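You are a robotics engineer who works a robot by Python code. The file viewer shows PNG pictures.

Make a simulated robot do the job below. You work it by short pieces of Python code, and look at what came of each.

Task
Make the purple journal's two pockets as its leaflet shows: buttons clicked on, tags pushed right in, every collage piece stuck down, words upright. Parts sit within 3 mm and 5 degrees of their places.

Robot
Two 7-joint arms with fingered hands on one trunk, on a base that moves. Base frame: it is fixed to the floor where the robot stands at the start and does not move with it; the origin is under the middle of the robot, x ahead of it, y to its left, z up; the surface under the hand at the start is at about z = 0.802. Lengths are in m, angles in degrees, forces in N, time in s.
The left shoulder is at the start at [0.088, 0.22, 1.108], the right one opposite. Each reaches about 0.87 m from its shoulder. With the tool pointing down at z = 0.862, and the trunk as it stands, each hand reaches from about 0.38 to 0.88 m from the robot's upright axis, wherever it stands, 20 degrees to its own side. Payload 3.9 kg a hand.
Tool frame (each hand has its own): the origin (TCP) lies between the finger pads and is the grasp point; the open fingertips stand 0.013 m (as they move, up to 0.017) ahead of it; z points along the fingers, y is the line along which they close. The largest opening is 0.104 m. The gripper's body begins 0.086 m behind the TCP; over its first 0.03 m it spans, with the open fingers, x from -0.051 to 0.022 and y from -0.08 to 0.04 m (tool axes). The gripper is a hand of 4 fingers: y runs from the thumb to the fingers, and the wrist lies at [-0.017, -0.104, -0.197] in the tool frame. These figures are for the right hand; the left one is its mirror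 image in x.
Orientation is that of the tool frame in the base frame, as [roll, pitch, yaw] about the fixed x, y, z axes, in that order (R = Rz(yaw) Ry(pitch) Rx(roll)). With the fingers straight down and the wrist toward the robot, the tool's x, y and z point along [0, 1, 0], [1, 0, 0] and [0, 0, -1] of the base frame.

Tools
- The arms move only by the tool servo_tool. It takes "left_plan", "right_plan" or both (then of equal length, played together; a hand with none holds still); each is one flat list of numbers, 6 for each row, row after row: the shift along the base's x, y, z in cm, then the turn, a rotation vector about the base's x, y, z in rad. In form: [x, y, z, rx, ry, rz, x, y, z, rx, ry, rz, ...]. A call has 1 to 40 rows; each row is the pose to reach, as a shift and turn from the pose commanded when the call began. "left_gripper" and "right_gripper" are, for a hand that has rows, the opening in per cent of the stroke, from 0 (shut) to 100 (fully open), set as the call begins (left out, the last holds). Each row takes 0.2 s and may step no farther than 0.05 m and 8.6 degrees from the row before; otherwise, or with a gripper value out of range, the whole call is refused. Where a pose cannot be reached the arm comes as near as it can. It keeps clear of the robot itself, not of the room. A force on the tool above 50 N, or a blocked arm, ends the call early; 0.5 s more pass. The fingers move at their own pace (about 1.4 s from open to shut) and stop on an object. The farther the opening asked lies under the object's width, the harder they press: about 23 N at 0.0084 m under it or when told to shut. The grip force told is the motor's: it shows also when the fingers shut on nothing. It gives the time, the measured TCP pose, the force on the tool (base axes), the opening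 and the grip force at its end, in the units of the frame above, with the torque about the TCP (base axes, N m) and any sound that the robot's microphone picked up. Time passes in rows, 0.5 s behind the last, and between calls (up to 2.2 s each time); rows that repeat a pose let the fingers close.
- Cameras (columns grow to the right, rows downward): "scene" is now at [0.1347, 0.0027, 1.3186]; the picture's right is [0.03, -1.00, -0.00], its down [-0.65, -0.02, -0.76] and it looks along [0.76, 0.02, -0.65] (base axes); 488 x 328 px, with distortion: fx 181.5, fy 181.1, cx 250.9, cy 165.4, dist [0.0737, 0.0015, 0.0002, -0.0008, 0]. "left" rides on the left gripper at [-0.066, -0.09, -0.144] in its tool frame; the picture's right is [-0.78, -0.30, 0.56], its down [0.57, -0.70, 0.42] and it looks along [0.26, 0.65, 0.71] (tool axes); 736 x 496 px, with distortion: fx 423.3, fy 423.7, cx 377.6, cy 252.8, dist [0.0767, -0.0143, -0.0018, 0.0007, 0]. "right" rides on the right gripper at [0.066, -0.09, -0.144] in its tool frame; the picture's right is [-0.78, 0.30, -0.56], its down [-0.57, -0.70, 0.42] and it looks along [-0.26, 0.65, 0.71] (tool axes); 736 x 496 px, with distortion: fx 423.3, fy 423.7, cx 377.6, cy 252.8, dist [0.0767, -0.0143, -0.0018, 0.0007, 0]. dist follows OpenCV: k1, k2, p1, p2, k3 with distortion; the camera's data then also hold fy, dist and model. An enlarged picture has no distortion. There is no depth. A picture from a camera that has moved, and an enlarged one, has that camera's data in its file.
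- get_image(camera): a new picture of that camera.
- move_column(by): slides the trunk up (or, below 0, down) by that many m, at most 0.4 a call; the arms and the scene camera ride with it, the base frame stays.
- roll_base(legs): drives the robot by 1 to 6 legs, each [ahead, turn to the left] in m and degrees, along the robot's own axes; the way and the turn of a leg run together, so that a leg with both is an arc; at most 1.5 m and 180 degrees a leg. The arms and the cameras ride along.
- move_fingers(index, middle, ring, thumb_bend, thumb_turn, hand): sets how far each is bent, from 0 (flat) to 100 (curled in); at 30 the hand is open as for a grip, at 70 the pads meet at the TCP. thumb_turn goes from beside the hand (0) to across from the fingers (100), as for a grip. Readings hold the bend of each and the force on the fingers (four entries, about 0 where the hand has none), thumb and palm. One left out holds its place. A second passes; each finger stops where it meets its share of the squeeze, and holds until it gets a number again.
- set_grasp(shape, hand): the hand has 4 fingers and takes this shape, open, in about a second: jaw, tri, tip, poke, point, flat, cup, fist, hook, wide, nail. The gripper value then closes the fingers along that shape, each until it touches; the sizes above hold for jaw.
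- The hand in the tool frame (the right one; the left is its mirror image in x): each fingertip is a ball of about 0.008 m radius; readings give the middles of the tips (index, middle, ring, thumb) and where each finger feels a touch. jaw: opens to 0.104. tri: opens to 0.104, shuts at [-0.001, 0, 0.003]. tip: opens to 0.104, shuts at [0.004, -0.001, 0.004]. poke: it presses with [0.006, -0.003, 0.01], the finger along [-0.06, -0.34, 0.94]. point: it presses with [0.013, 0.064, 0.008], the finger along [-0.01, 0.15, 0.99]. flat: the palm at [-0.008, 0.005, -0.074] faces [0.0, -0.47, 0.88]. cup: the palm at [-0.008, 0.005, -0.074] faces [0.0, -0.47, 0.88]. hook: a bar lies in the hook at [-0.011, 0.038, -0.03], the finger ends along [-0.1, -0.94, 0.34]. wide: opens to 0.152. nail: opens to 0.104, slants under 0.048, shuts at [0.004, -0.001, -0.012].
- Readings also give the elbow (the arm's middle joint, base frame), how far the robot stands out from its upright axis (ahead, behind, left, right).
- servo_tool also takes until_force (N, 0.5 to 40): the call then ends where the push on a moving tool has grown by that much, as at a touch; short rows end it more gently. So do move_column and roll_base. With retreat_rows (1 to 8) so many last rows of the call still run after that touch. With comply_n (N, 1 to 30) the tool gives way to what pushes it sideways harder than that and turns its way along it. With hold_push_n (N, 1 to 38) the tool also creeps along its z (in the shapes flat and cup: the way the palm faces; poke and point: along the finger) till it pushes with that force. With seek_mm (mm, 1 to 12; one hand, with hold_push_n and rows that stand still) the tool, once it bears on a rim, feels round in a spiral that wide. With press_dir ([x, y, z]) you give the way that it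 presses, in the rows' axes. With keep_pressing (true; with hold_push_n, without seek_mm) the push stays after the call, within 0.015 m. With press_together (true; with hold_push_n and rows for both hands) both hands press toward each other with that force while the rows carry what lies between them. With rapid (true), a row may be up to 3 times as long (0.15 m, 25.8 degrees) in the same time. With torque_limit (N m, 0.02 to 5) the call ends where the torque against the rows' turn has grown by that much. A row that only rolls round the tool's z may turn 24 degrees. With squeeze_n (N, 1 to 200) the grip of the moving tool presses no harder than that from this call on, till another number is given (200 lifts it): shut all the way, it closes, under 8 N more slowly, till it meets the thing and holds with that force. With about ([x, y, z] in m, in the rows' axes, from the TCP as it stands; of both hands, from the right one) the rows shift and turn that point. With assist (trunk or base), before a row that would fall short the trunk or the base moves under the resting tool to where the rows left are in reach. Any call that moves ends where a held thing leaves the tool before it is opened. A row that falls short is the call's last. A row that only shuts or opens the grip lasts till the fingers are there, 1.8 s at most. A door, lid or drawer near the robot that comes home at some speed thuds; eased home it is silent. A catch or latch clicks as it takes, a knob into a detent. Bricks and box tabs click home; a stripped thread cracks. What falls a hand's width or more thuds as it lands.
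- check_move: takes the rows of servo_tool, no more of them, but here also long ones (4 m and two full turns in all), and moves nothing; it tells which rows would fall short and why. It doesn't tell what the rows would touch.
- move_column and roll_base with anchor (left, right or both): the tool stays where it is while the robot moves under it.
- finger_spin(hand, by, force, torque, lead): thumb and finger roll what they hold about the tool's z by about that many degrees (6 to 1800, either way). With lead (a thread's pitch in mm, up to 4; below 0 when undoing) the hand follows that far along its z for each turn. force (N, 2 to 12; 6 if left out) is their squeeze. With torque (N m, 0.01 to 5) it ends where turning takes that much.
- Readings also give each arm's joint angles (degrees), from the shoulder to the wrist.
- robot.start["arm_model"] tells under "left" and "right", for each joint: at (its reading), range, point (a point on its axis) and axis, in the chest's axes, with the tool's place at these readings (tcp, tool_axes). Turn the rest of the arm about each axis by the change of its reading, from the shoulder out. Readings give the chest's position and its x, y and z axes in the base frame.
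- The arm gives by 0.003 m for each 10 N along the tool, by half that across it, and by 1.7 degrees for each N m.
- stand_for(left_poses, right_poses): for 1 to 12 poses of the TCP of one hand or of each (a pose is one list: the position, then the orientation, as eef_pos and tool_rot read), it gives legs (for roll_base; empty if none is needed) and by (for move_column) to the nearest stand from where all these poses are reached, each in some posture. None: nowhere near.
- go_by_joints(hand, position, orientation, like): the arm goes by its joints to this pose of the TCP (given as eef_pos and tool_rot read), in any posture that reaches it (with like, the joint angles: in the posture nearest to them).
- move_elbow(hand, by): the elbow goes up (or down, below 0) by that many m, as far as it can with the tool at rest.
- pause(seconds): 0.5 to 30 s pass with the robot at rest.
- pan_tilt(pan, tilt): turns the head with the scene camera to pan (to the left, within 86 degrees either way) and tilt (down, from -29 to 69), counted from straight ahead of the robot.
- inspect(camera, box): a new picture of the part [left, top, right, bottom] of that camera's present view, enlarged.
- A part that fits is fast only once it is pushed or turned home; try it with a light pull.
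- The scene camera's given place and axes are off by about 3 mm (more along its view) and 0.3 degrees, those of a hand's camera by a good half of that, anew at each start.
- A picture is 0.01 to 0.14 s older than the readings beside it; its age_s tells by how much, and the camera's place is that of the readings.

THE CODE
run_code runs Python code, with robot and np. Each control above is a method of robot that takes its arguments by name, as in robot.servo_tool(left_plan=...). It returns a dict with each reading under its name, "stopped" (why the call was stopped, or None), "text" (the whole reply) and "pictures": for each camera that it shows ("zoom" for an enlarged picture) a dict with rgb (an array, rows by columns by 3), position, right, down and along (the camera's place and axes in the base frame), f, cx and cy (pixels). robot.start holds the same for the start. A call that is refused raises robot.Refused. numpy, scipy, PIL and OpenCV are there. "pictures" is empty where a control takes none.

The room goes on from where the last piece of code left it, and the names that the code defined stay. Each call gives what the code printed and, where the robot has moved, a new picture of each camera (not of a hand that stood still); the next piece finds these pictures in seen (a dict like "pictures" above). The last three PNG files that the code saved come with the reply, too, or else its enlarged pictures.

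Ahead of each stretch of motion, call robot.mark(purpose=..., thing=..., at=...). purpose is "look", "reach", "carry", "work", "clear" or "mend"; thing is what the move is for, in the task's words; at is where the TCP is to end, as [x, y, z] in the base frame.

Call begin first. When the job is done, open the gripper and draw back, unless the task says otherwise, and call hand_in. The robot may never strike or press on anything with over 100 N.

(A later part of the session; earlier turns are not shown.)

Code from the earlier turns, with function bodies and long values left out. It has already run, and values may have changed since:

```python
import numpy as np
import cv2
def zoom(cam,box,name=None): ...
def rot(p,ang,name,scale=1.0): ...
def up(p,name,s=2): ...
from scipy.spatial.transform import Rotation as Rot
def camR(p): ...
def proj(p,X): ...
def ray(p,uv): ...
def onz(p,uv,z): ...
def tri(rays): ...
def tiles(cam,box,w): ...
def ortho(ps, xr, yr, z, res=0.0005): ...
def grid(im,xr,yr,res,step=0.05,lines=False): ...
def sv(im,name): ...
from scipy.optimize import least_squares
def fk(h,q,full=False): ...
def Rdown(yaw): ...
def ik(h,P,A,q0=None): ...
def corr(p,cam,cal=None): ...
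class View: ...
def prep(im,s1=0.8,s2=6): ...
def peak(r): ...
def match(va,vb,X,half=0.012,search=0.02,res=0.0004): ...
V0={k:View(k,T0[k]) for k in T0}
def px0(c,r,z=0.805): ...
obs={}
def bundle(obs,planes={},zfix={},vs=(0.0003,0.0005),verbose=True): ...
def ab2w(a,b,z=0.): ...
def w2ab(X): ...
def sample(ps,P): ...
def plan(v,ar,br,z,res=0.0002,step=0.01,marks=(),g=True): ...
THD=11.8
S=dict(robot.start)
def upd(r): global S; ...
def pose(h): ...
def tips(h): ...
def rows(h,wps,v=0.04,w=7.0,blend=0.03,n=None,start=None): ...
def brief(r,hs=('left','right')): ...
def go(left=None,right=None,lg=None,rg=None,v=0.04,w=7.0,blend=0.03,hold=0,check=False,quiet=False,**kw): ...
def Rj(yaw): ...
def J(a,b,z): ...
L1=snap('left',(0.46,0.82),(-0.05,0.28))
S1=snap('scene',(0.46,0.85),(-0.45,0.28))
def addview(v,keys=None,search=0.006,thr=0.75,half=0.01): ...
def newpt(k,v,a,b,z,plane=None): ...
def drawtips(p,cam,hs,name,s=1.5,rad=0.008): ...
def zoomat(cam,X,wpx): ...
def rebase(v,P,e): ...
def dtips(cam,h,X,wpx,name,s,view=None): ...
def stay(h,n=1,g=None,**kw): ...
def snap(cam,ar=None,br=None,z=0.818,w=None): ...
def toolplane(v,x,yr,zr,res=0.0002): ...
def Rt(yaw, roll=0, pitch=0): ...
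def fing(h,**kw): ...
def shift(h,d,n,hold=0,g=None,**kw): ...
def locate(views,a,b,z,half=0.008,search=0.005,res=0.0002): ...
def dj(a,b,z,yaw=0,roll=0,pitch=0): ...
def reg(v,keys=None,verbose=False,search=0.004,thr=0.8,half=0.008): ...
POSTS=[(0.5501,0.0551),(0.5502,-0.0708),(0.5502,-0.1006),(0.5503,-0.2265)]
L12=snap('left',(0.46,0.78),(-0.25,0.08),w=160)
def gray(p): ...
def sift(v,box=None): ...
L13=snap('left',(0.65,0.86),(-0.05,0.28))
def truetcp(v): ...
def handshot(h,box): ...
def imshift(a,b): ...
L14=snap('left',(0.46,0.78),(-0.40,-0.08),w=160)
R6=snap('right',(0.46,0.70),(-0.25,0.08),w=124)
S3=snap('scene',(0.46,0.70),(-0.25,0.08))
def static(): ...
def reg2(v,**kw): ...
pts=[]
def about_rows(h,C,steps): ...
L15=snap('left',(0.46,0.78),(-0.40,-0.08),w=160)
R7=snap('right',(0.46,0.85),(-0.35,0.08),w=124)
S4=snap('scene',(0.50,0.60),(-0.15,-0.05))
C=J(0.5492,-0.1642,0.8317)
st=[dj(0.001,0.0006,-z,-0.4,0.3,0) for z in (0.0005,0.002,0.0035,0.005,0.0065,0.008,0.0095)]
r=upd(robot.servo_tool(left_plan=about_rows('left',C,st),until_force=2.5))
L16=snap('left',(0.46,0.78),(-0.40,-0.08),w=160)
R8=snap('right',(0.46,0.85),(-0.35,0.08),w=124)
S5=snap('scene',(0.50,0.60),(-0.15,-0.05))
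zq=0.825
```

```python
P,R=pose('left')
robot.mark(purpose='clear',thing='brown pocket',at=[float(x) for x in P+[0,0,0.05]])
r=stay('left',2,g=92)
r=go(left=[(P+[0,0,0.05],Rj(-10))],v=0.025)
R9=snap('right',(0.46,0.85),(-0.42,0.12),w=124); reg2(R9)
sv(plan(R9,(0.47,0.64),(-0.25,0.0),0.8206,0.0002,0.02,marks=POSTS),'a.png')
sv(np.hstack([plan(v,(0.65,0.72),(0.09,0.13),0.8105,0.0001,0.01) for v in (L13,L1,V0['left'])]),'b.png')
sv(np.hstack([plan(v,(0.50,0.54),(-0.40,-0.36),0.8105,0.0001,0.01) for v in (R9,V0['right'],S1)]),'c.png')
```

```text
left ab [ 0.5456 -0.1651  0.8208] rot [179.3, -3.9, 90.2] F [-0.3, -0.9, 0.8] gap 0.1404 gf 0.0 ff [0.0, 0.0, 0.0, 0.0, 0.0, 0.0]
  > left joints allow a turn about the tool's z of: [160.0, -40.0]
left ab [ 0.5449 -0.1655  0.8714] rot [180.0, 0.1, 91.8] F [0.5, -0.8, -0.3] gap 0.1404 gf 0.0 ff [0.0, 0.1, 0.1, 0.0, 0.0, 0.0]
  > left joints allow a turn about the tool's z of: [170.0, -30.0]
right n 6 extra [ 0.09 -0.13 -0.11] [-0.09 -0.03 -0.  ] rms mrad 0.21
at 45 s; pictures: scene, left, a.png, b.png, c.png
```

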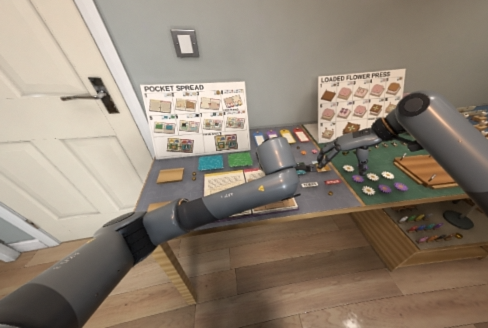

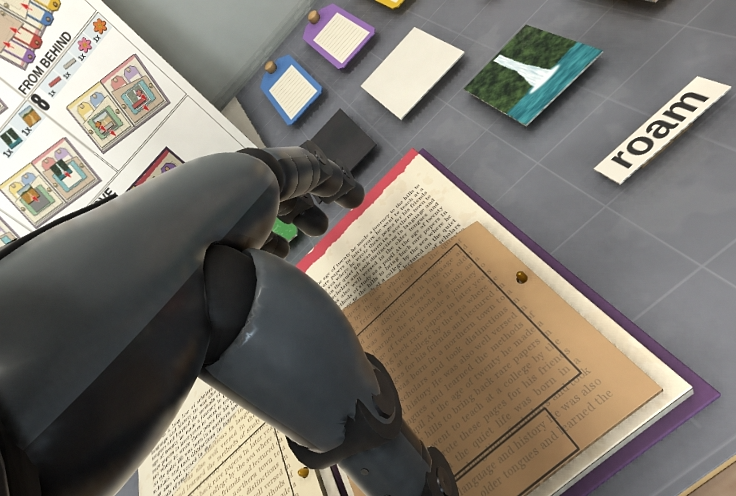

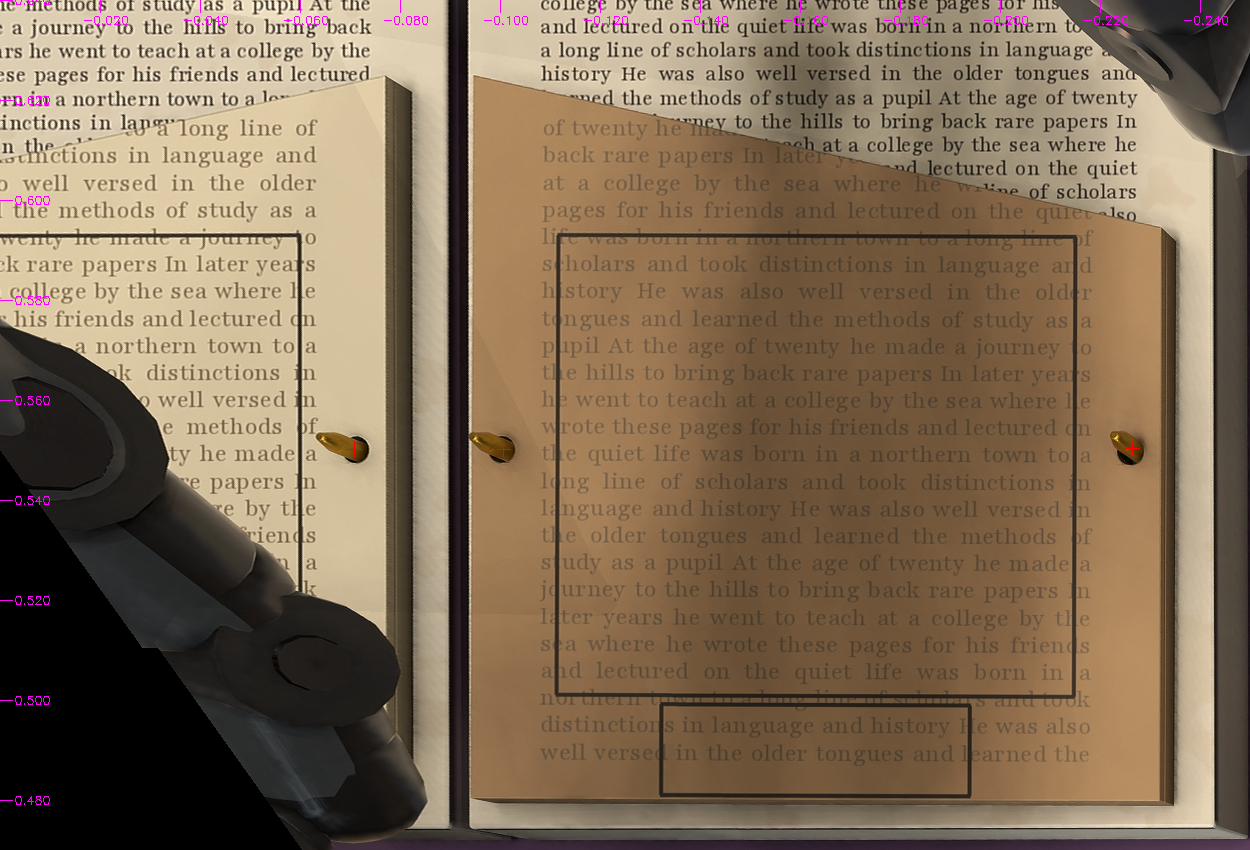

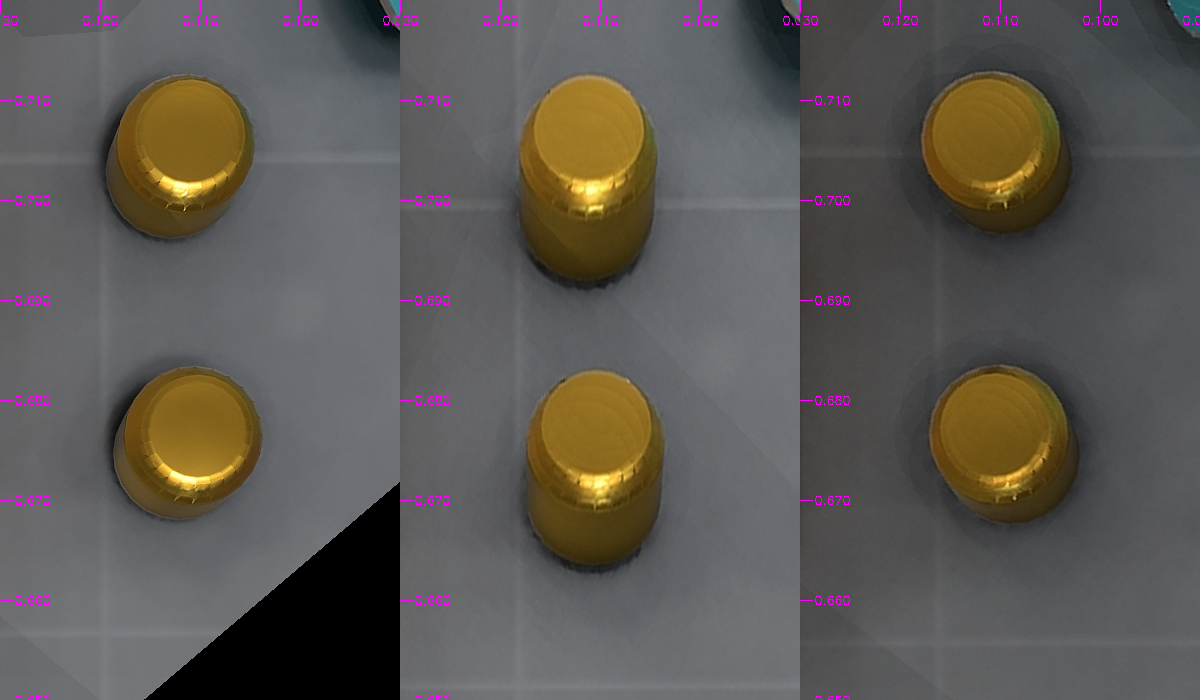

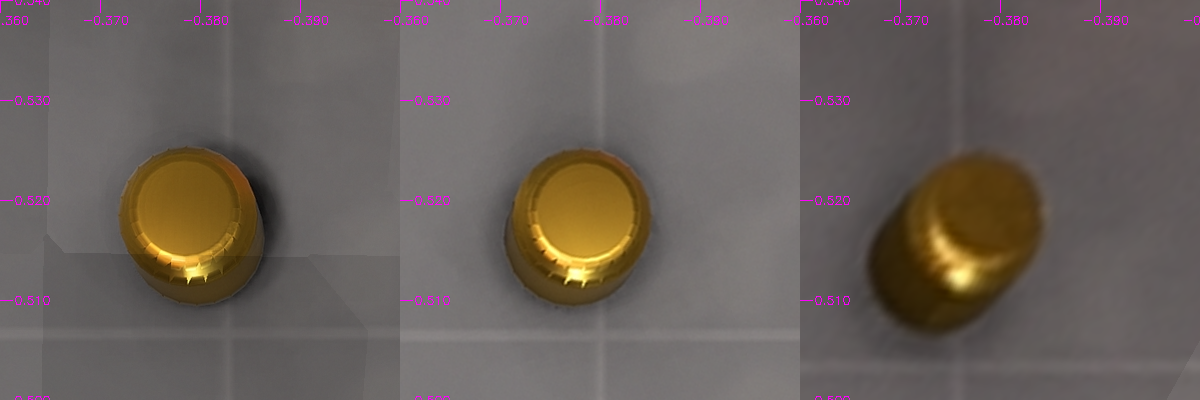

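```python
def reach(h,a,b,z,yaw,a0,b0=0,cz=1.0961,turn=THD,q0=None):
    # base at (a0,b0) in journal frame, heading = turn
    Bp=J(a0,b0,cz); Rb=Rot.from_euler('z',turn,degrees=True).as_matrix()
    q,e=ik(h,Rb.T@(J(a,b,z)-Bp),Rb.T@Rj(yaw),q0); return round(e),np.round(q).astype(int).tolist()
qR=[38,56,-12,97,92,-90,-38]
for a0 in (0.19,0.22):
  print('a0',a0)
  for nm,(a,b,z),yaws in (('red knob',(0.972,-0.418,0.815),(0,-20)),('blue knob',(0.972,-0.205,0.815),(0,)),('post in',(0.55,-0.10,0.84),(0,30,60)),('post out',(0.55,-0.2265,0.84),(0,30,60)),('yellow end',(0.645,0.022,0.82),(0,)),('yellow start',(0.75,0.022,0.84),(0,)),('purple end',(0.645,-0.19,0.82),(0,))):
    print(' ',nm,[(y,reach('right',a,b,z,y,a0,q0=qR)) for y in yaws])
```

```text
a0 0.19
  red knob [(0, (0, [60, 40, -34, 37, 58, -53, 0])), (-20, (0, [57, 39, -34, 43, 39, -57, 31]))]
  blue knob [(0, (0, [55, 27, -35, 58, 33, -63, 29]))]
  post in [(0, (2, [-32, -21, -49, 142, -45, -88, 3])), (30, (24, [-18, -21, -34, 142, -19, -101, -23])), (60, (21, [-11, -21, -21, 142, 4, -113, -47]))]
  post out [(0, (47, [-10, -21, -13, 142, -24, -100, -12])), (30, (44, [-1, -21, 6, 142, 2, -113, -41])), (60, (16, [-64, 104, 48, 142, 105, -33, -25]))]
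  yellow end [(0, (0, [26, 17, -56, 122, -2, -104, 64]))]
  yellow start [(0, (0, [39, 16, -47, 106, 8, -97, 59]))]
  purple end [(0, (0, [0, 34, -24, 140, 9, -91, 40]))]
a0 0.22
  red knob [(0, (0, [49, 44, -26, 56, 50, -59, 6])), (-20, (0, [47, 42, -26, 59, 34, -63, 33]))]
  blue knob [(0, (0, [48, 29, -31, 70, 29, -68, 31]))]
  post in [(0, (18, [-41, -21, -57, 142, -51, -84, 4])), (30, (44, [-23, -21, -40, 142, -24, -100, -23])), (60, (40, [-14, -21, -25, 142, 2, -113, -47]))]
  post out [(0, (71, [-13, -21, -16, 142, -28, -100, -11])), (30, (68, [-3, -21, 6, 142, 2, -113, -41])), (60, (37, [-64, 101, 47, 142, 111, -36, -31]))]
  yellow end [(0, (0, [23, 17, -59, 126, -6, -107, 65]))]
  yellow start [(0, (0, [36, 16, -49, 111, 6, -100, 61]))]
  purple end [(0, (0, [-9, 10, -21, 142, -7, -95, 19]))]
at 45 s; pictures: none, as the robot has not moved
```

```python
B1=(0.6772,0.1104);B2=(0.7068,0.1111);B3=(0.5190,-0.3786)
robot.mark(purpose='reach',thing='button',at=[float(x) for x in J(*B3,0.80)])
r=upd(robot.set_grasp(shape='nail',hand='right')); print(S['right_fingertips'])
r=upd(robot.set_grasp(shape='nail',hand='left')); print(S['left_fingertips'])
P,R=pose('left')
r=go(left=[(P+J(0.03,0.06,0.035),Rj(-22)),(J(B1[0],B1[1],0.90),Rj(-65))],right=[(J(*B3,0.845),Rj(45))],lg=24,rg=24,v=0.04,squeeze_n=5)
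for h in ('left','right'): print(S[h+'_fingertips'],S[h+'_bend'],S[h+'_joint angles'])
```

```text
[[0.0115, 0.058, 0.0036], [-0.0113, -0.0034, -0.0413], [-0.03, -0.0073, -0.0501], [0.0004, -0.0596, 0.0008]]
[[-0.0118, 0.0582, 0.0029], [0.0108, -0.0028, -0.0419], [0.0305, -0.0078, -0.0478], [0.0005, -0.0609, 0.0017]]
left ab [0.6761 0.1127 0.901 ] rot [-179.9, -0.4, 36.7] F [-0.2, -0.7, 0.5] gap 0.0245 gf 0.0 ff [0.1, 0.0, 0.0, 0.1, 0.0, 0.0]
right ab [ 0.5183 -0.3789  0.8436] rot [179.9, 0.1, 146.9] F [0.0, 0.3, -0.4] gap 0.026 gf 0.0 ff [0.0, 0.0, 0.1, 0.1, 0.1, 0.0]
  > left joints allow a turn about the tool's z of: [80.0, -210.0]
  > right joints allow a turn about the tool's z of: [120.0, -150.0]
[[-0.0088, 0.0185, -0.0125], [0.0112, -0.0031, -0.0465], [0.0301, -0.0069, -0.0538], [-0.0011, -0.0215, -0.0136]] [71.0, 93.0, 95.0, 50.0, 100.0] [41.8, 55.1, -22.5, 93.6, 81.3, -76.4, -22.6]
[[0.009, 0.0204, -0.0124], [-0.0111, -0.0029, -0.0458], [-0.0298, -0.0072, -0.0536], [0.001, -0.0216, -0.0134]] [71.0, 93.0, 95.0, 50.0, 100.0] [26.8, 57.3, -16.7, 103.1, 81.8, -73.7, -27.7]
at 50 s; pictures: scene, right, left
```

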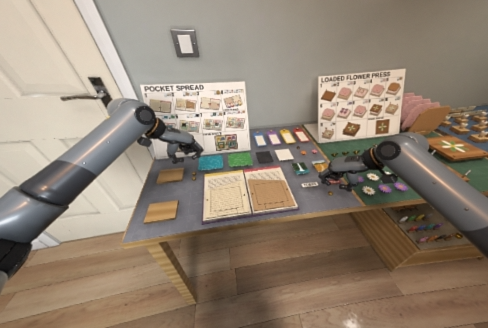

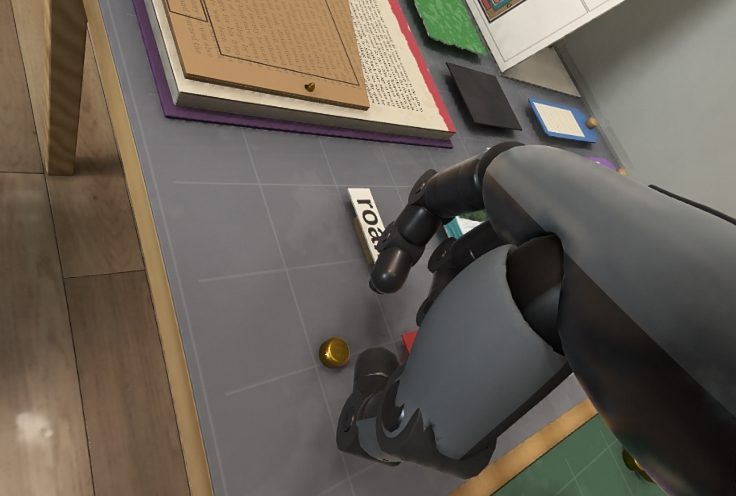

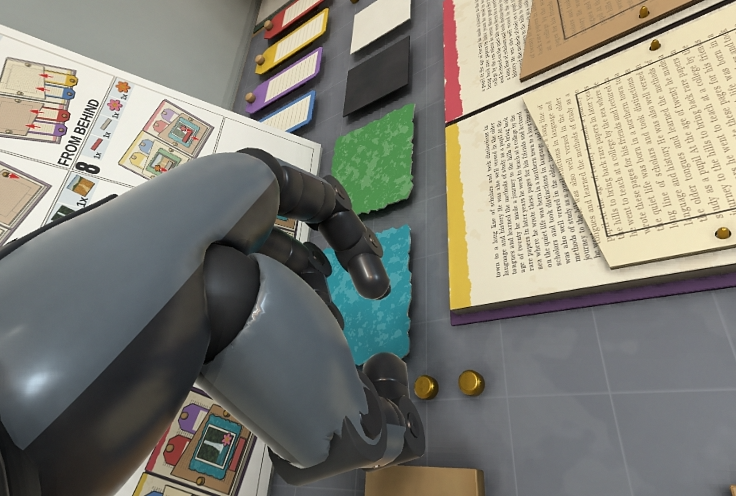

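```python
R10=snap('right',(0.46,0.85),(-0.42,0.0),w=160); reg2(R10)
L17=snap('left',(0.46,1.0),(-0.42,0.13),w=160); reg2(L17)
print('true-read',np.round(w2ab(truetcp(R10)[0]-R10.tcp[0])*1000,1),np.round(w2ab(truetcp(L17)[0]-L17.tcp[0])*1000,1))
sv(np.hstack([plan(R10,(0.50,0.54),(-0.40,-0.36),0.8106,0.0001,0.01,marks=[B3]),plan(L17,(0.66,0.70),(0.09,0.13),0.8106,0.0001,0.01,marks=[B1])]),'a.png')
sv(dtips('right','right',tips('right')[[0,3]].mean(0),200,None,1.3),'b.png')
```

```text
right n 4 extra [ 0.69 -0.42  0.38] [-0.08  0.02  0.03] rms mrad 0.16
left n 12 extra [-0.26 -2.33  1.43] [-0.07 -0.07 -0.04] rms mrad 0.2
true-read [0.8 0.  0.2] [ 0.6 -2.5  0.2]
at 50 s; pictures: a.png, b.png
```

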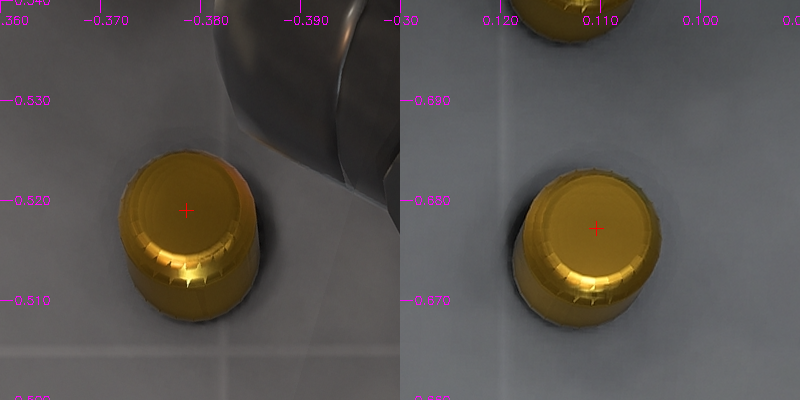

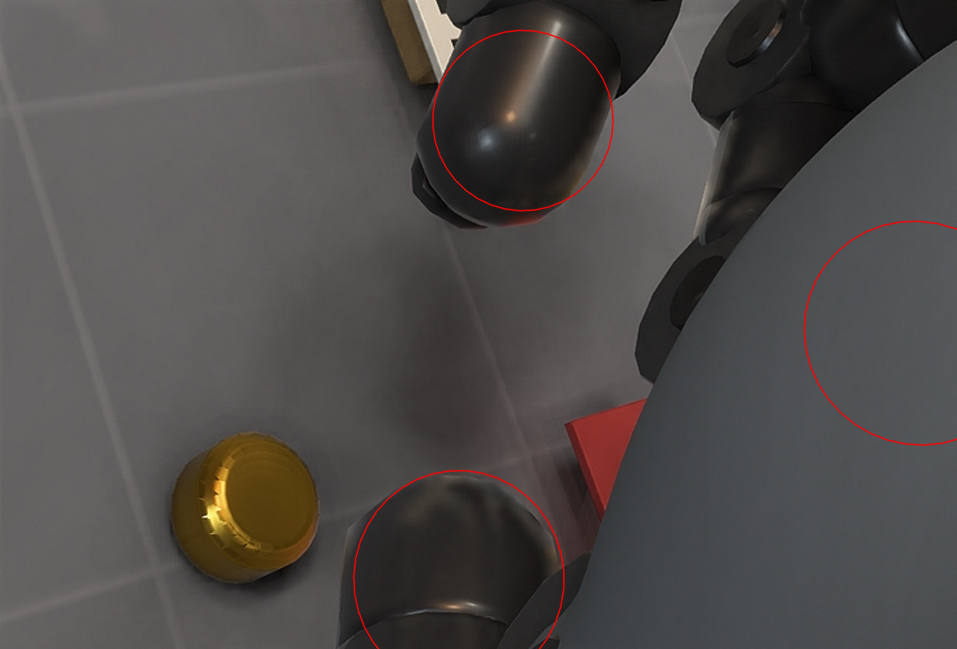

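```python
TRUE={}
_pose=pose
def pose(h):
    if h in TRUE and TRUE[h][0]==S['t_'+h]: return TRUE[h][1].copy(),TRUE[h][2].copy()
    return _pose(h)
S['t_left']=S['t_right']=0
_upd=upd
def upd(r):
    old={h:np.array(S[h+'_eef_pos']) for h in ('left','right')}; _upd(r)
    for h in old:
        if np.linalg.norm(old[h]-S[h+'_eef_pos'])>0.0006: S['t_'+h]+=1
    return r
def fix(v):
    P,R=truetcp(v); TRUE[v.cam]=(S['t_'+v.cam],P,R); print(v.cam,'true',np.round(w2ab(P),4),'minus reading',np.round(w2ab(P-v.tcp[0])*1000,1))
fix(R10);fix(L17)
def pinch_tcp(h,a,b,z,R,off=(0.0047,-0.0008)):
    o=np.array([off[0]*(1 if h=='right' else -1),off[1],0]); return J(a,b,z)-R@o
G=pinch_tcp('right',*B3,0.8015,Rj(45))
r=go(right=[(G+[0,0,0.015],Rj(45)),(G,Rj(45))],v=0.015,blend=0.008)
r=stay('right',3,hold_push_n=3); print(S['right_fingertips'])
R11=snap('right',(0.46,0.85),(-0.42,0.0),w=160); reg2(R11); fix(R11)
sv(dtips('right','right',tips('right')[[0,3]].mean(0),200,None,1.3),'b.png')
```

```text
right true [ 0.5191 -0.3789  0.8438] minus reading [0.8 0.  0.2]
left true [0.6767 0.1102 0.9012] minus reading [ 0.6 -2.5  0.2]
right ab [ 0.5221 -0.3806  0.8036] rot [179.9, 0.1, 146.9] F [-0.6, 0.2, -1.0] gap 0.026 gf 0.1 ff [0.0, 0.0, 0.1, 0.1, 0.0, 0.1]
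  > right joints allow a turn about the tool's z of: [120.0, -150.0]
right ab [ 0.5228 -0.3808  0.7984] rot [179.9, 0.1, 146.9] F [0.0, 0.3, 0.4] gap 0.026 gf 0.0 ff [0.0, 0.1, 0.0, 0.1, 0.1, 0.0]
  > right joints allow a turn about the tool's z of: [170.0, -150.0]
[[0.009, 0.0204, -0.0124], [-0.0111, -0.0029, -0.0458], [-0.0298, -0.0072, -0.0536], [0.001, -0.0216, -0.0134]]
right n 1 extra [ 0.33 -0.01 -0.06] [0.   0.03 0.02] rms mrad 0.02
right true [ 0.5231 -0.3809  0.7987] minus reading [ 0.3 -0.1  0.3]
at 53 s; pictures: scene, right, b.png
```

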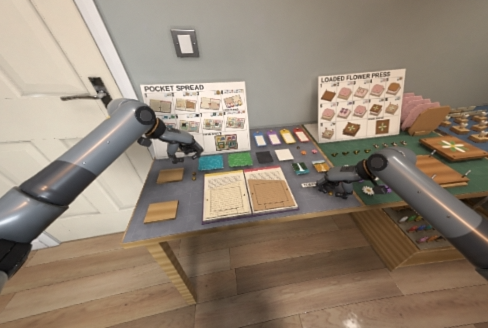

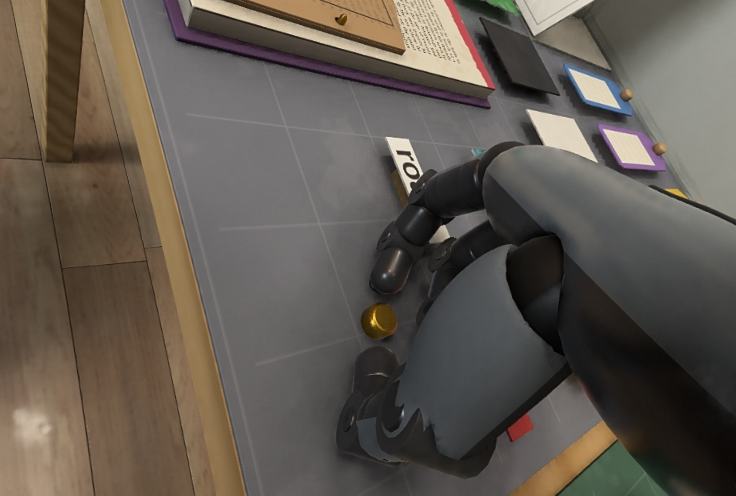

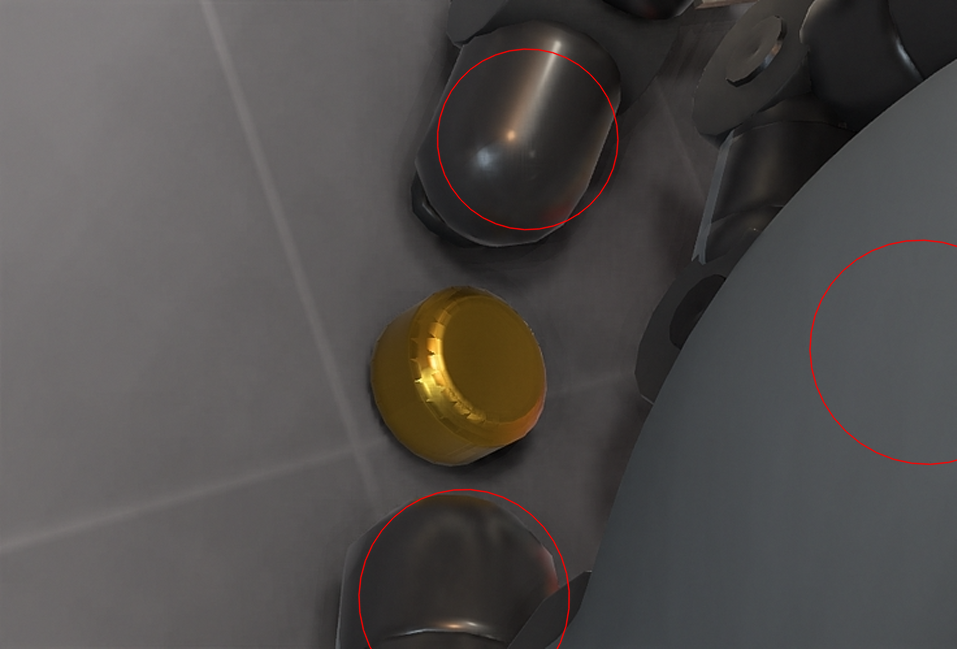

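```python
r=stay('right',2,hold_push_n=3)
r=stay('right',1,g=0,hold_push_n=3,squeeze_n=5); print(S['right_fingertips'])
sv(dtips('right','right',tips('right')[[0,3]].mean(0),200,None,1.3),'a.png')
robot.mark(purpose='carry',thing='button',at=[float(x) for x in J(*POSTS[3],0.817)])
r=shift('right',[0,0,0.024],3); print(S['right_fingertips'])
sv(dtips('right','right',tips('right')[[0,3]].mean(0),200,None,1.3),'b.png')
```

```text
right ab [ 0.5225 -0.3818  0.7975] rot [179.9, 0.2, 146.9] F [-1.0, -1.0, 2.8] gap 0.0261 gf 0.0 ff [1.6, 0.1, 0.0, 0.0, 1.4, 0.0]
  > right_touch: [[0.01, 0.018, -0.0044], -, -, [0.0044, -0.0161, -0.0052]]
  > right joints allow a turn about the tool's z of: [130.0, -150.0]
right ab [ 0.5229 -0.3817  0.7976] rot [179.9, 0.2, 146.9] F [0.9, 0.4, 3.0] gap 0.0187 gf 0.1 ff [3.0, 0.0, 0.0, 0.1, 0.2, 0.1]
  > right_touch: [[0.0087, 0.0139, -0.0059], -, -, -]
  > right joints allow a turn about the tool's z of: [130.0, -150.0]
[[0.0086, 0.0138, -0.0122], [-0.0111, -0.0029, -0.0458], [-0.0298, -0.0072, -0.0536], [0.0011, -0.0157, -0.0137]]
right ab [ 0.5217 -0.3796  0.82  ] rot [179.9, 0.2, 146.9] F [1.0, 0.7, 0.0] gap 0.0088 gf 2.7 ff [2.5, 0.0, 0.1, 0.0, 2.7, 0.1]
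  > right_touch: [[0.0051, 0.005, -0.0107], -, -, [0.0008, -0.0077, -0.0131]]
  > right joints allow a turn about the tool's z of: [120.0, -150.0]
[[0.0077, 0.01, -0.0121], [-0.0109, -0.0036, -0.0506], [-0.0303, -0.006, -0.0598], [-0.0006, -0.0157, -0.0139]]
at 55 s; pictures: scene, right, a.png, b.png
```

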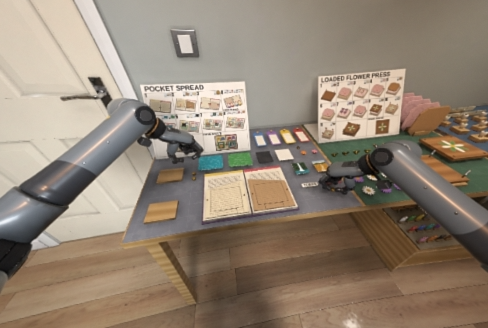

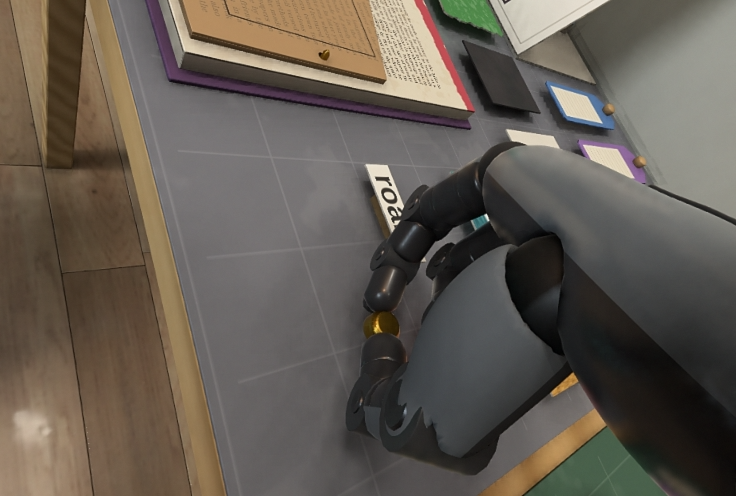

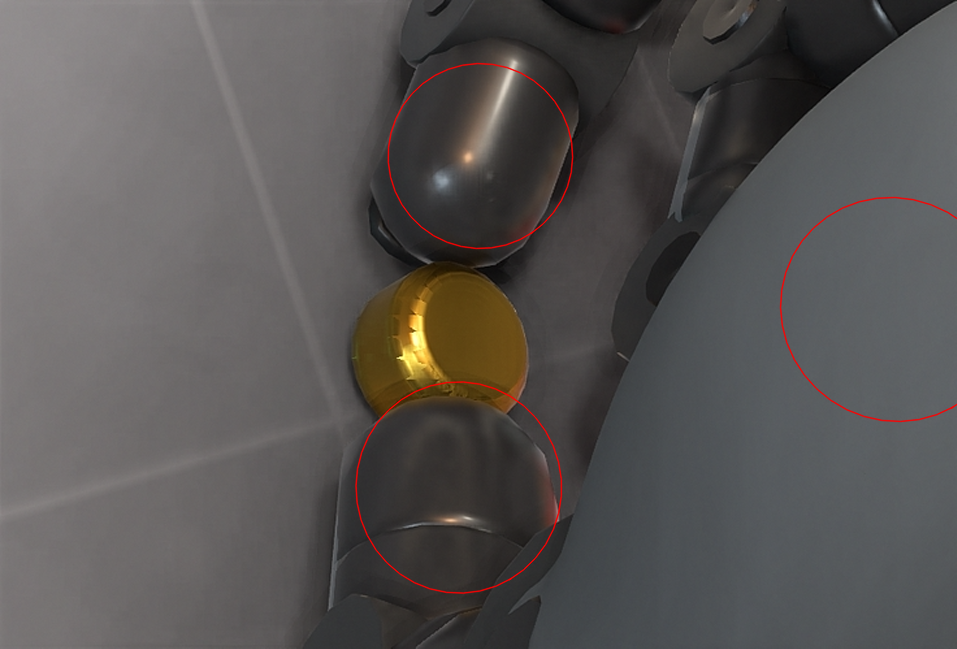

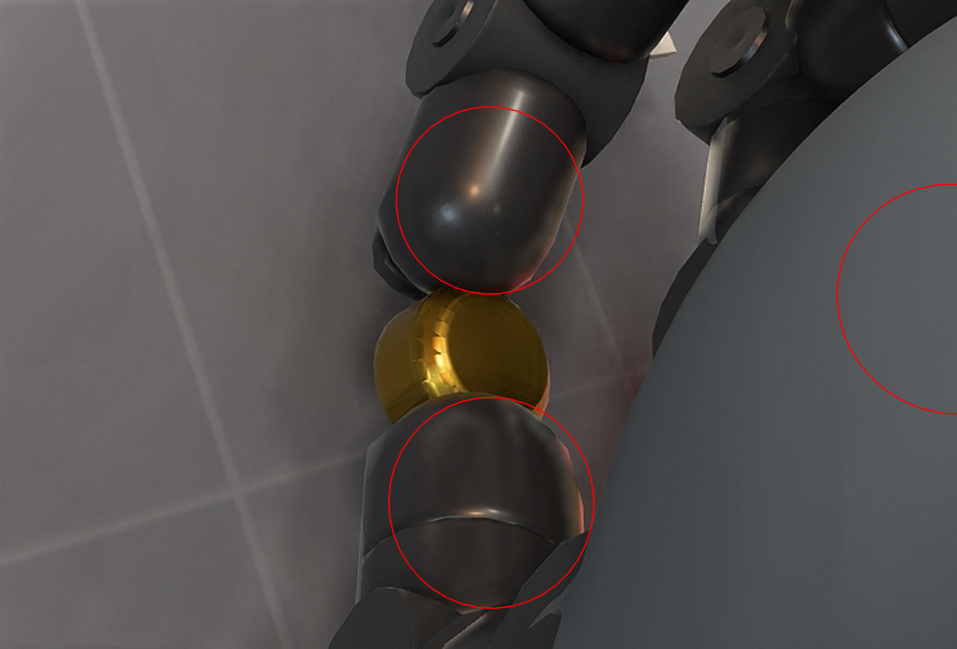

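```python
def zv(cam,X,wpx,like=None):
    v=View(cam,[zoomat(cam,X,wpx)])
    if cam!='scene': rebase(v,S[cam+'_eef_pos'],S[cam+'_tool_rot'])
    if like is not None: v.extra=like.extra.copy()
    return v
def circ(C,n,r,N=60):
    n=np.array(n,float);n/=np.linalg.norm(n); e1=np.cross(n,[1,0.1,0]);e1/=np.linalg.norm(e1);e2=np.cross(n,e1); t=np.linspace(0,2*np.pi,N)
    return C+r*(np.outer(np.cos(t),e1)+np.outer(np.sin(t),e2))
def overlay(v,curves,s=1.0,col=(255,0,0)):
    q=v.ps[0]; im=cv2.resize(q['rgb'],None,fx=s,fy=s,interpolation=cv2.INTER_CUBIC)
    for c in curves: cv2.polylines(im,[np.int32(((proj(q,c)+0.5)*s-0.5)*16)],False,col,1,cv2.LINE_AA,4)
    return im
def btn(C,n):  # C = centre of the top face
    n=np.array(n,float);n/=np.linalg.norm(n); return [circ(C,n,0.0053),circ(C-n*0.0018,n,0.007),circ(C-n*0.008,n,0.007)]
P,R=_pose('right'); C=P+R@[0.004,-0.001,-0.013]
vb=zv('right',C,70); vs_=zv('scene',C,30)
sv(np.hstack([vb.raw[0]['rgb'][:496],overlay(vb,btn(C,[0,0,1]))[:496]]),'a.png'); sv(overlay(vs_,btn(C,[0,0,1]),2),'b.png'); print(S['right_finger forces'])
```

```text
[2.5, 0.0, 0.1, 0.0, 2.7, 0.1]
at 55 s; pictures: a.png, b.png
```

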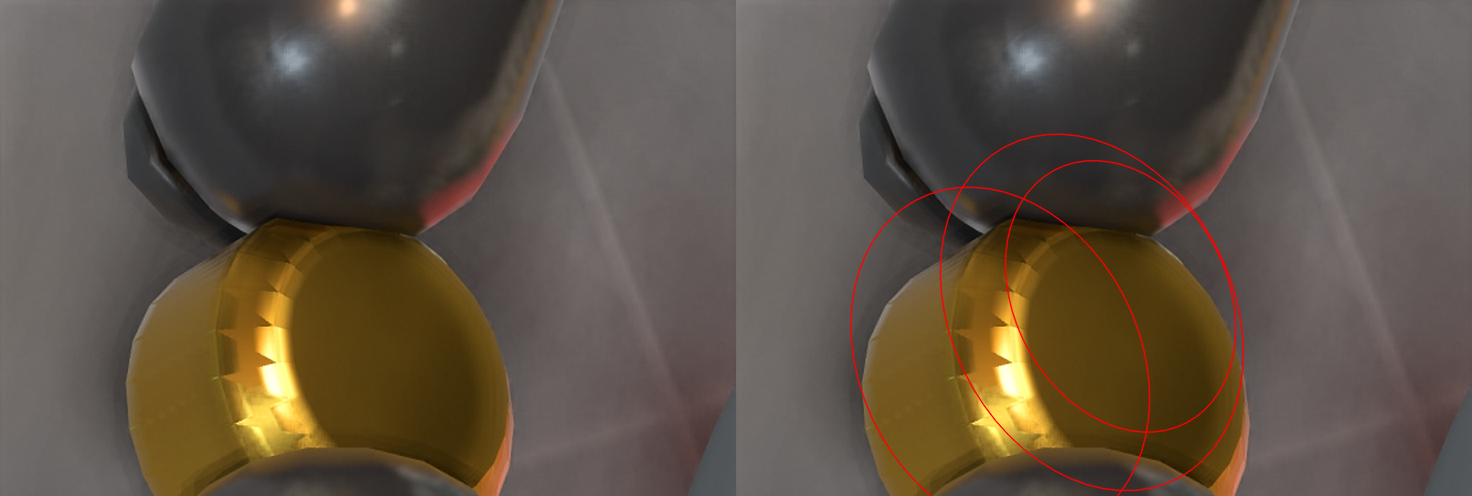

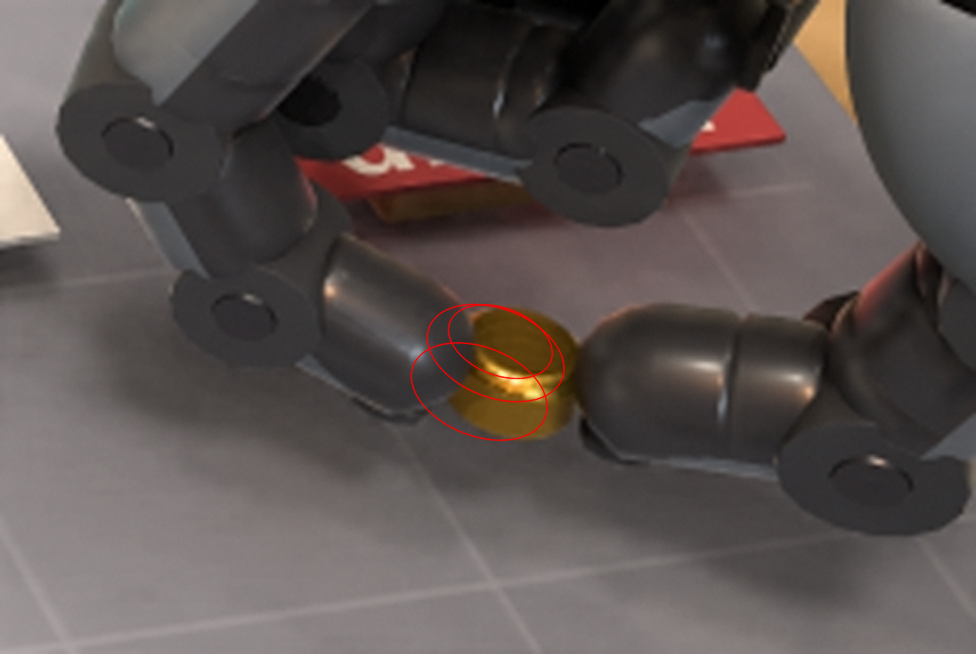

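```python
def fitbtn(data,C0,n0=(0,0,1)):
    def f(x):
        n=np.array([x[3],x[4],1.]); cs=btn(x[:3],n); cs=[circ(x[:3],n,0.0052,400),circ(x[:3]-n/np.linalg.norm(n)*0.0018,n,0.007,400),circ(x[:3]-n/np.linalg.norm(n)*0.008,n,0.007,400)]; r=[]
        for v,w,groups in data:
            q=v.ps[0]; sc=np.linalg.norm(x[:3]-q['position'])/q['f']*1000
            for ci,pts in groups.items():
                u=proj(q,cs[ci])
                for p in pts:
                    d=np.linalg.norm(u-p,axis=1); i=min(d.argmin(),398); t=u[i+1]-u[i]; t/=np.linalg.norm(t)
                    r.append(w*sc*(t[0]*(p[1]-u[i,1])-t[1]*(p[0]-u[i,0])))
        return np.array(r)
    s=least_squares(f,np.r_[C0,n0[:2]],x_scale=[1e-3]*3+[0.1]*2,diff_step=None); return s.x[:3],np.array([s.x[3],s.x[4],1.])/np.linalg.norm([s.x[3],s.x[4],1]),np.sqrt((s.fun**2).mean())
h2=lambda L:[(np.array(p)+0.5)/2-0.5 for p in L]
Cb,nb,e=fitbtn([(vb,1,{0:[(292,320),(297,375),(318,425),(300,275),(330,240)],1:[(217,330),(220,385),(238,440),(232,262),(512,410),(505,375)],2:[(128,375),(135,320),(160,290),(130,430),(143,480)]}),
 (vs_,0.3,{2:h2([(455,410),(490,433),(525,440),(560,428)])})],C)
print('tool',np.round(R.T@(Cb-P),4),np.round(R.T@nb,3),'world tilt',np.round(np.degrees(w2ab(nb)),1),e)
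sv(overlay(vb,btn(Cb,nb)),'a.png'); sv(overlay(vs_,btn(Cb,nb),2),'b.png')
```

```text
tool [ 0.0025 -0.0031 -0.0128] [-0.033  0.038 -0.999] world tilt [ 2.6  0.3 57.2] 0.11128814467973815
at 55 s; pictures: a.png, b.png
```

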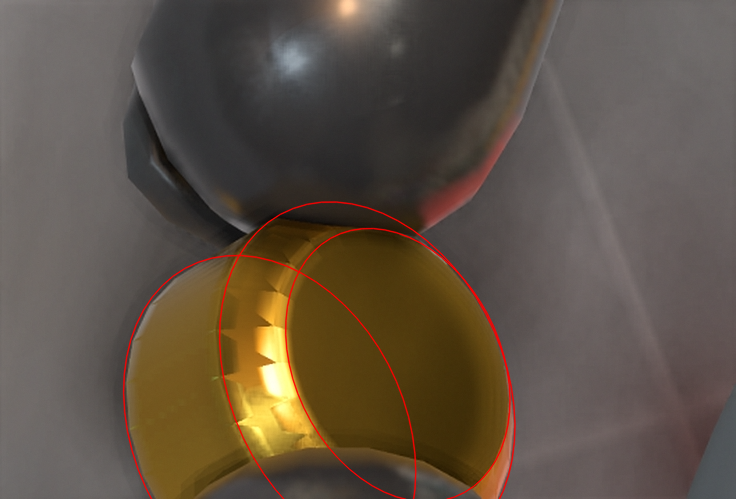

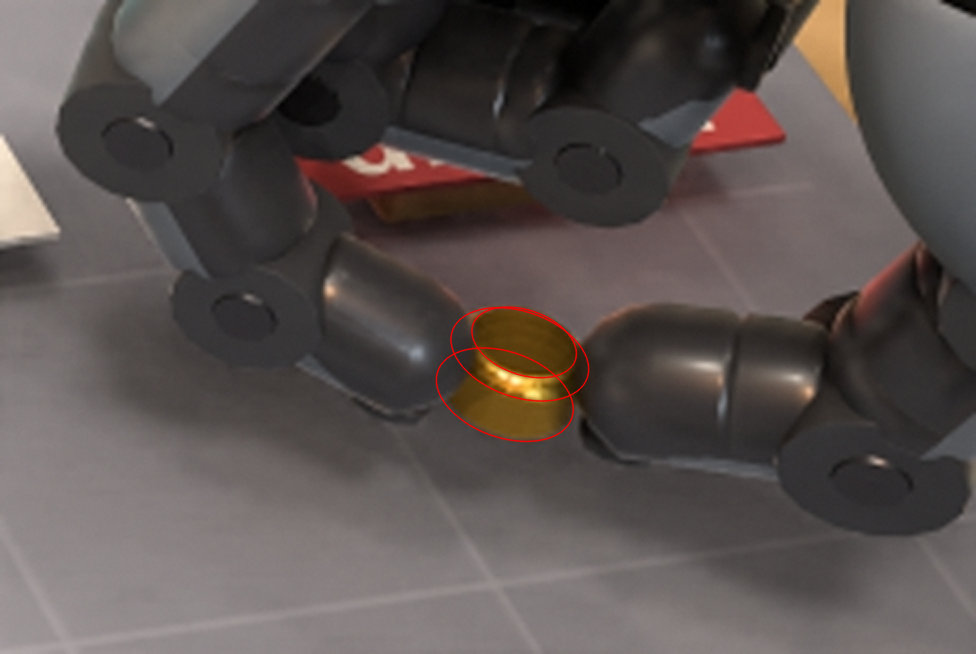

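```python
ob=R.T@(Cb-nb*0.008-P); print(ob)
RG=Rj(45); T=J(*POSTS[3],0.8288)-RG@ob
P,R=pose('right')
r=go(right=[(P+[0,0,0.022],RG),(T+[0,0,0.014],RG),(T,RG)],v=0.028,blend=0.015,hold=1); print(S['right_fingertips'])
# features on the seated pockets
def addfeat(name,v,others,pts,z,plane):
    ks=[]
    for i,(a,b) in enumerate(pts): newpt('%s%d'%(name,i),v,a,b,z,plane); ks.append('%s%d'%(name,i))
    for o in others: addview(o,ks,search=0.002,thr=0.75,half=0.008)
addfeat('qR',R9,[],[(0.588,-0.211),(0.505,-0.211),(0.497,-0.192),(0.497,-0.134),(0.505,-0.114),(0.588,-0.114),(0.55,-0.115),(0.55,-0.21),(0.59,-0.16),(0.55,-0.16),(0.52,-0.18)],0.8206,'pocket')
addfeat('qL',L12,[],[(0.59,-0.057),(0.505,-0.057),(0.55,-0.055),(0.605,-0.045),(0.59,-0.02),(0.56,-0.03)],0.8206,'pocket')
def static(): return [k for k in obs if not k.startswith(('cream','brown')) and not (k.startswith('pg') and w2ab(obs[k][0])[0]<0.635) and k not in GONE]
GONE=set()
reg2=reg
R12=snap('right',(0.46,0.85),(-0.30,0.1),w=160); reg(R12); fix(R12)
P,R=pose('right'); C=P+R@[0.0025,-0.0031,-0.0128]
vb=zv('right',C,70,R12); vs_=zv('scene',C,30,S3)
post=lambda i:[circ(J(*POSTS[i],z),[0,0,1],r_) for z,r_ in ((0.8206,0.0018),(0.823,0.0018),(0.8255,0.0007))]
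sv(overlay(vb,btn(C,[0,0,1])+post(3)),'a.png'); sv(overlay(vs_,btn(C,[0,0,1])+post(3),2),'b.png')
print(np.round(w2ab(P+R@ob),4),POSTS[3])
```

```text
[ 0.00271352 -0.00341437 -0.00483973]
right ab [ 0.5528 -0.2274  0.8253] rot [-179.7, -0.4, 146.8] F [-0.4, 1.1, 0.3] gap 0.0086 gf 3.1 ff [2.5, 0.0, 0.0, 0.1, 2.5, 0.1]
  > right_touch: [[0.0056, 0.0053, -0.012], -, -, [0.0011, -0.0079, -0.0142]]
  > right joints allow a turn about the tool's z of: [100.0, -170.0]
[[0.0077, 0.01, -0.0121], [-0.0113, -0.0027, -0.052], [-0.0303, -0.006, -0.0598], [-0.0006, -0.0157, -0.0139]]
right n 17 extra [ 0.8  -0.14  1.24] [ 0.02 -0.01 -0.02] rms mrad 0.55
right true [ 0.5542 -0.2272  0.8249] minus reading [ 1.4  0.3 -0.4]
[ 0.5499 -0.2277  0.8298] (0.5503, -0.2265)
at 57 s; pictures: scene, right, a.png, b.png
```

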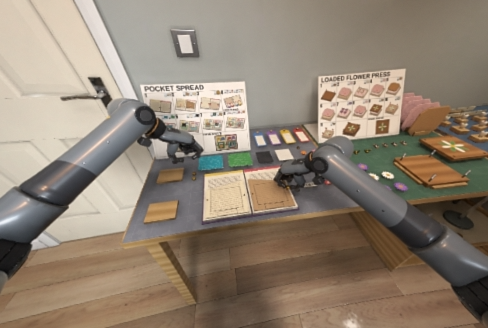

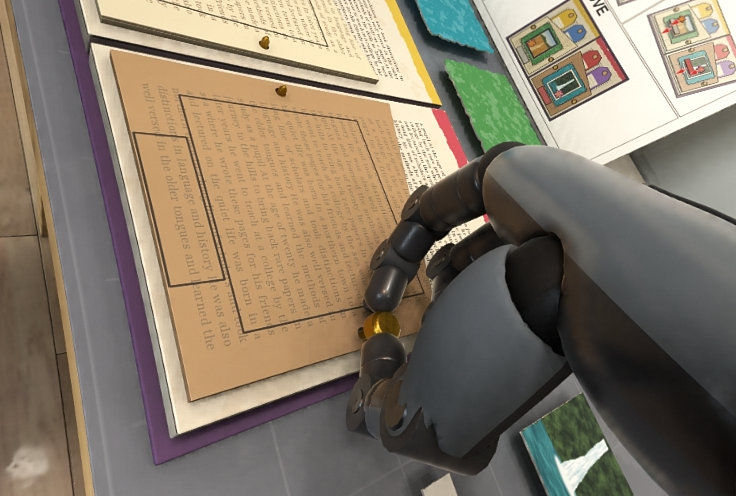

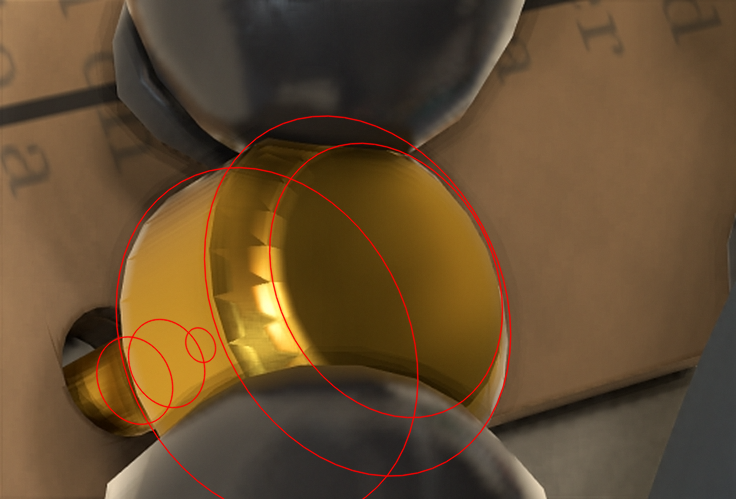

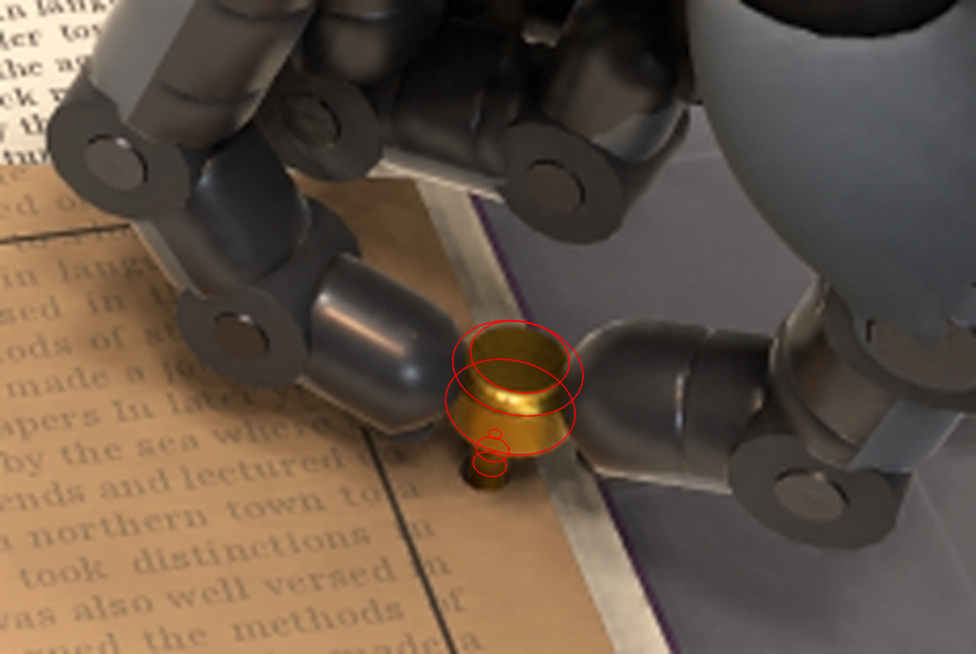

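```python
robot.mark(purpose='work',thing='button',at=[float(x) for x in T-[0,0,0.008]])
st=[dj(0.0004,0.0012,-z) for z in (0.001,0.0025,0.004,0.0055,0.007,0.0085,0.010,0.0115)]
r=upd(robot.servo_tool(right_plan=about_rows('right',pose('right')[0],st),until_force=3)); brief(r,['right']); print(S['right_fingertips'])
R13=snap('right',(0.46,0.85),(-0.30,0.1),w=160); reg(R13); fix(R13)
P,R=pose('right'); C=J(*POSTS[3],0.8286); print(np.round(w2ab(P+R@ob),4))
vb=zv('right',C,70,R13); vs_=zv('scene',C,30,S3)
sv(overlay(vb,btn(C,[0,0,1])),'a.png'); sv(overlay(vs_,btn(C,[0,0,1]),2),'b.png')
```

```text
right ab [ 0.5546 -0.2256  0.8161] rot [-179.8, -0.4, 146.8] F [-0.9, 0.4, 1.6] gap 0.0086 gf 3.9 ff [4.2, 0.1, 0.0, 0.1, 3.3, 0.0]
STOPPED: stopped in row 8 (right hand): the force on the tool changed by as much as was asked; the commanded pose now lies on the row's line, as far along as the tool got
  > right_touch: [[0.005, 0.0064, -0.0084], -, -, [0.001, -0.0091, -0.0125]]
  > right joints allow a turn about the tool's z of: [110.0, -170.0]
  > heard: snap
  > stopped in row 8 (right hand): the force on the tool changed by as much as was asked; the commanded pose now lies on the row's line, as far along as the tool got
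[[0.0077, 0.01, -0.0121], [-0.0113, -0.0027, -0.052], [-0.0303, -0.006, -0.0598], [0.0005, -0.0159, -0.0138]]
right n 18 extra [ 0.76 -0.   -0.33] [ 0.01 -0.04 -0.03] rms mrad 2.39
right true [ 0.5549 -0.2259  0.8167] minus reading [ 0.3 -0.3  0.6]
[ 0.5506 -0.2264  0.8216]
at 60 s; pictures: scene, right, a.png, b.png
```

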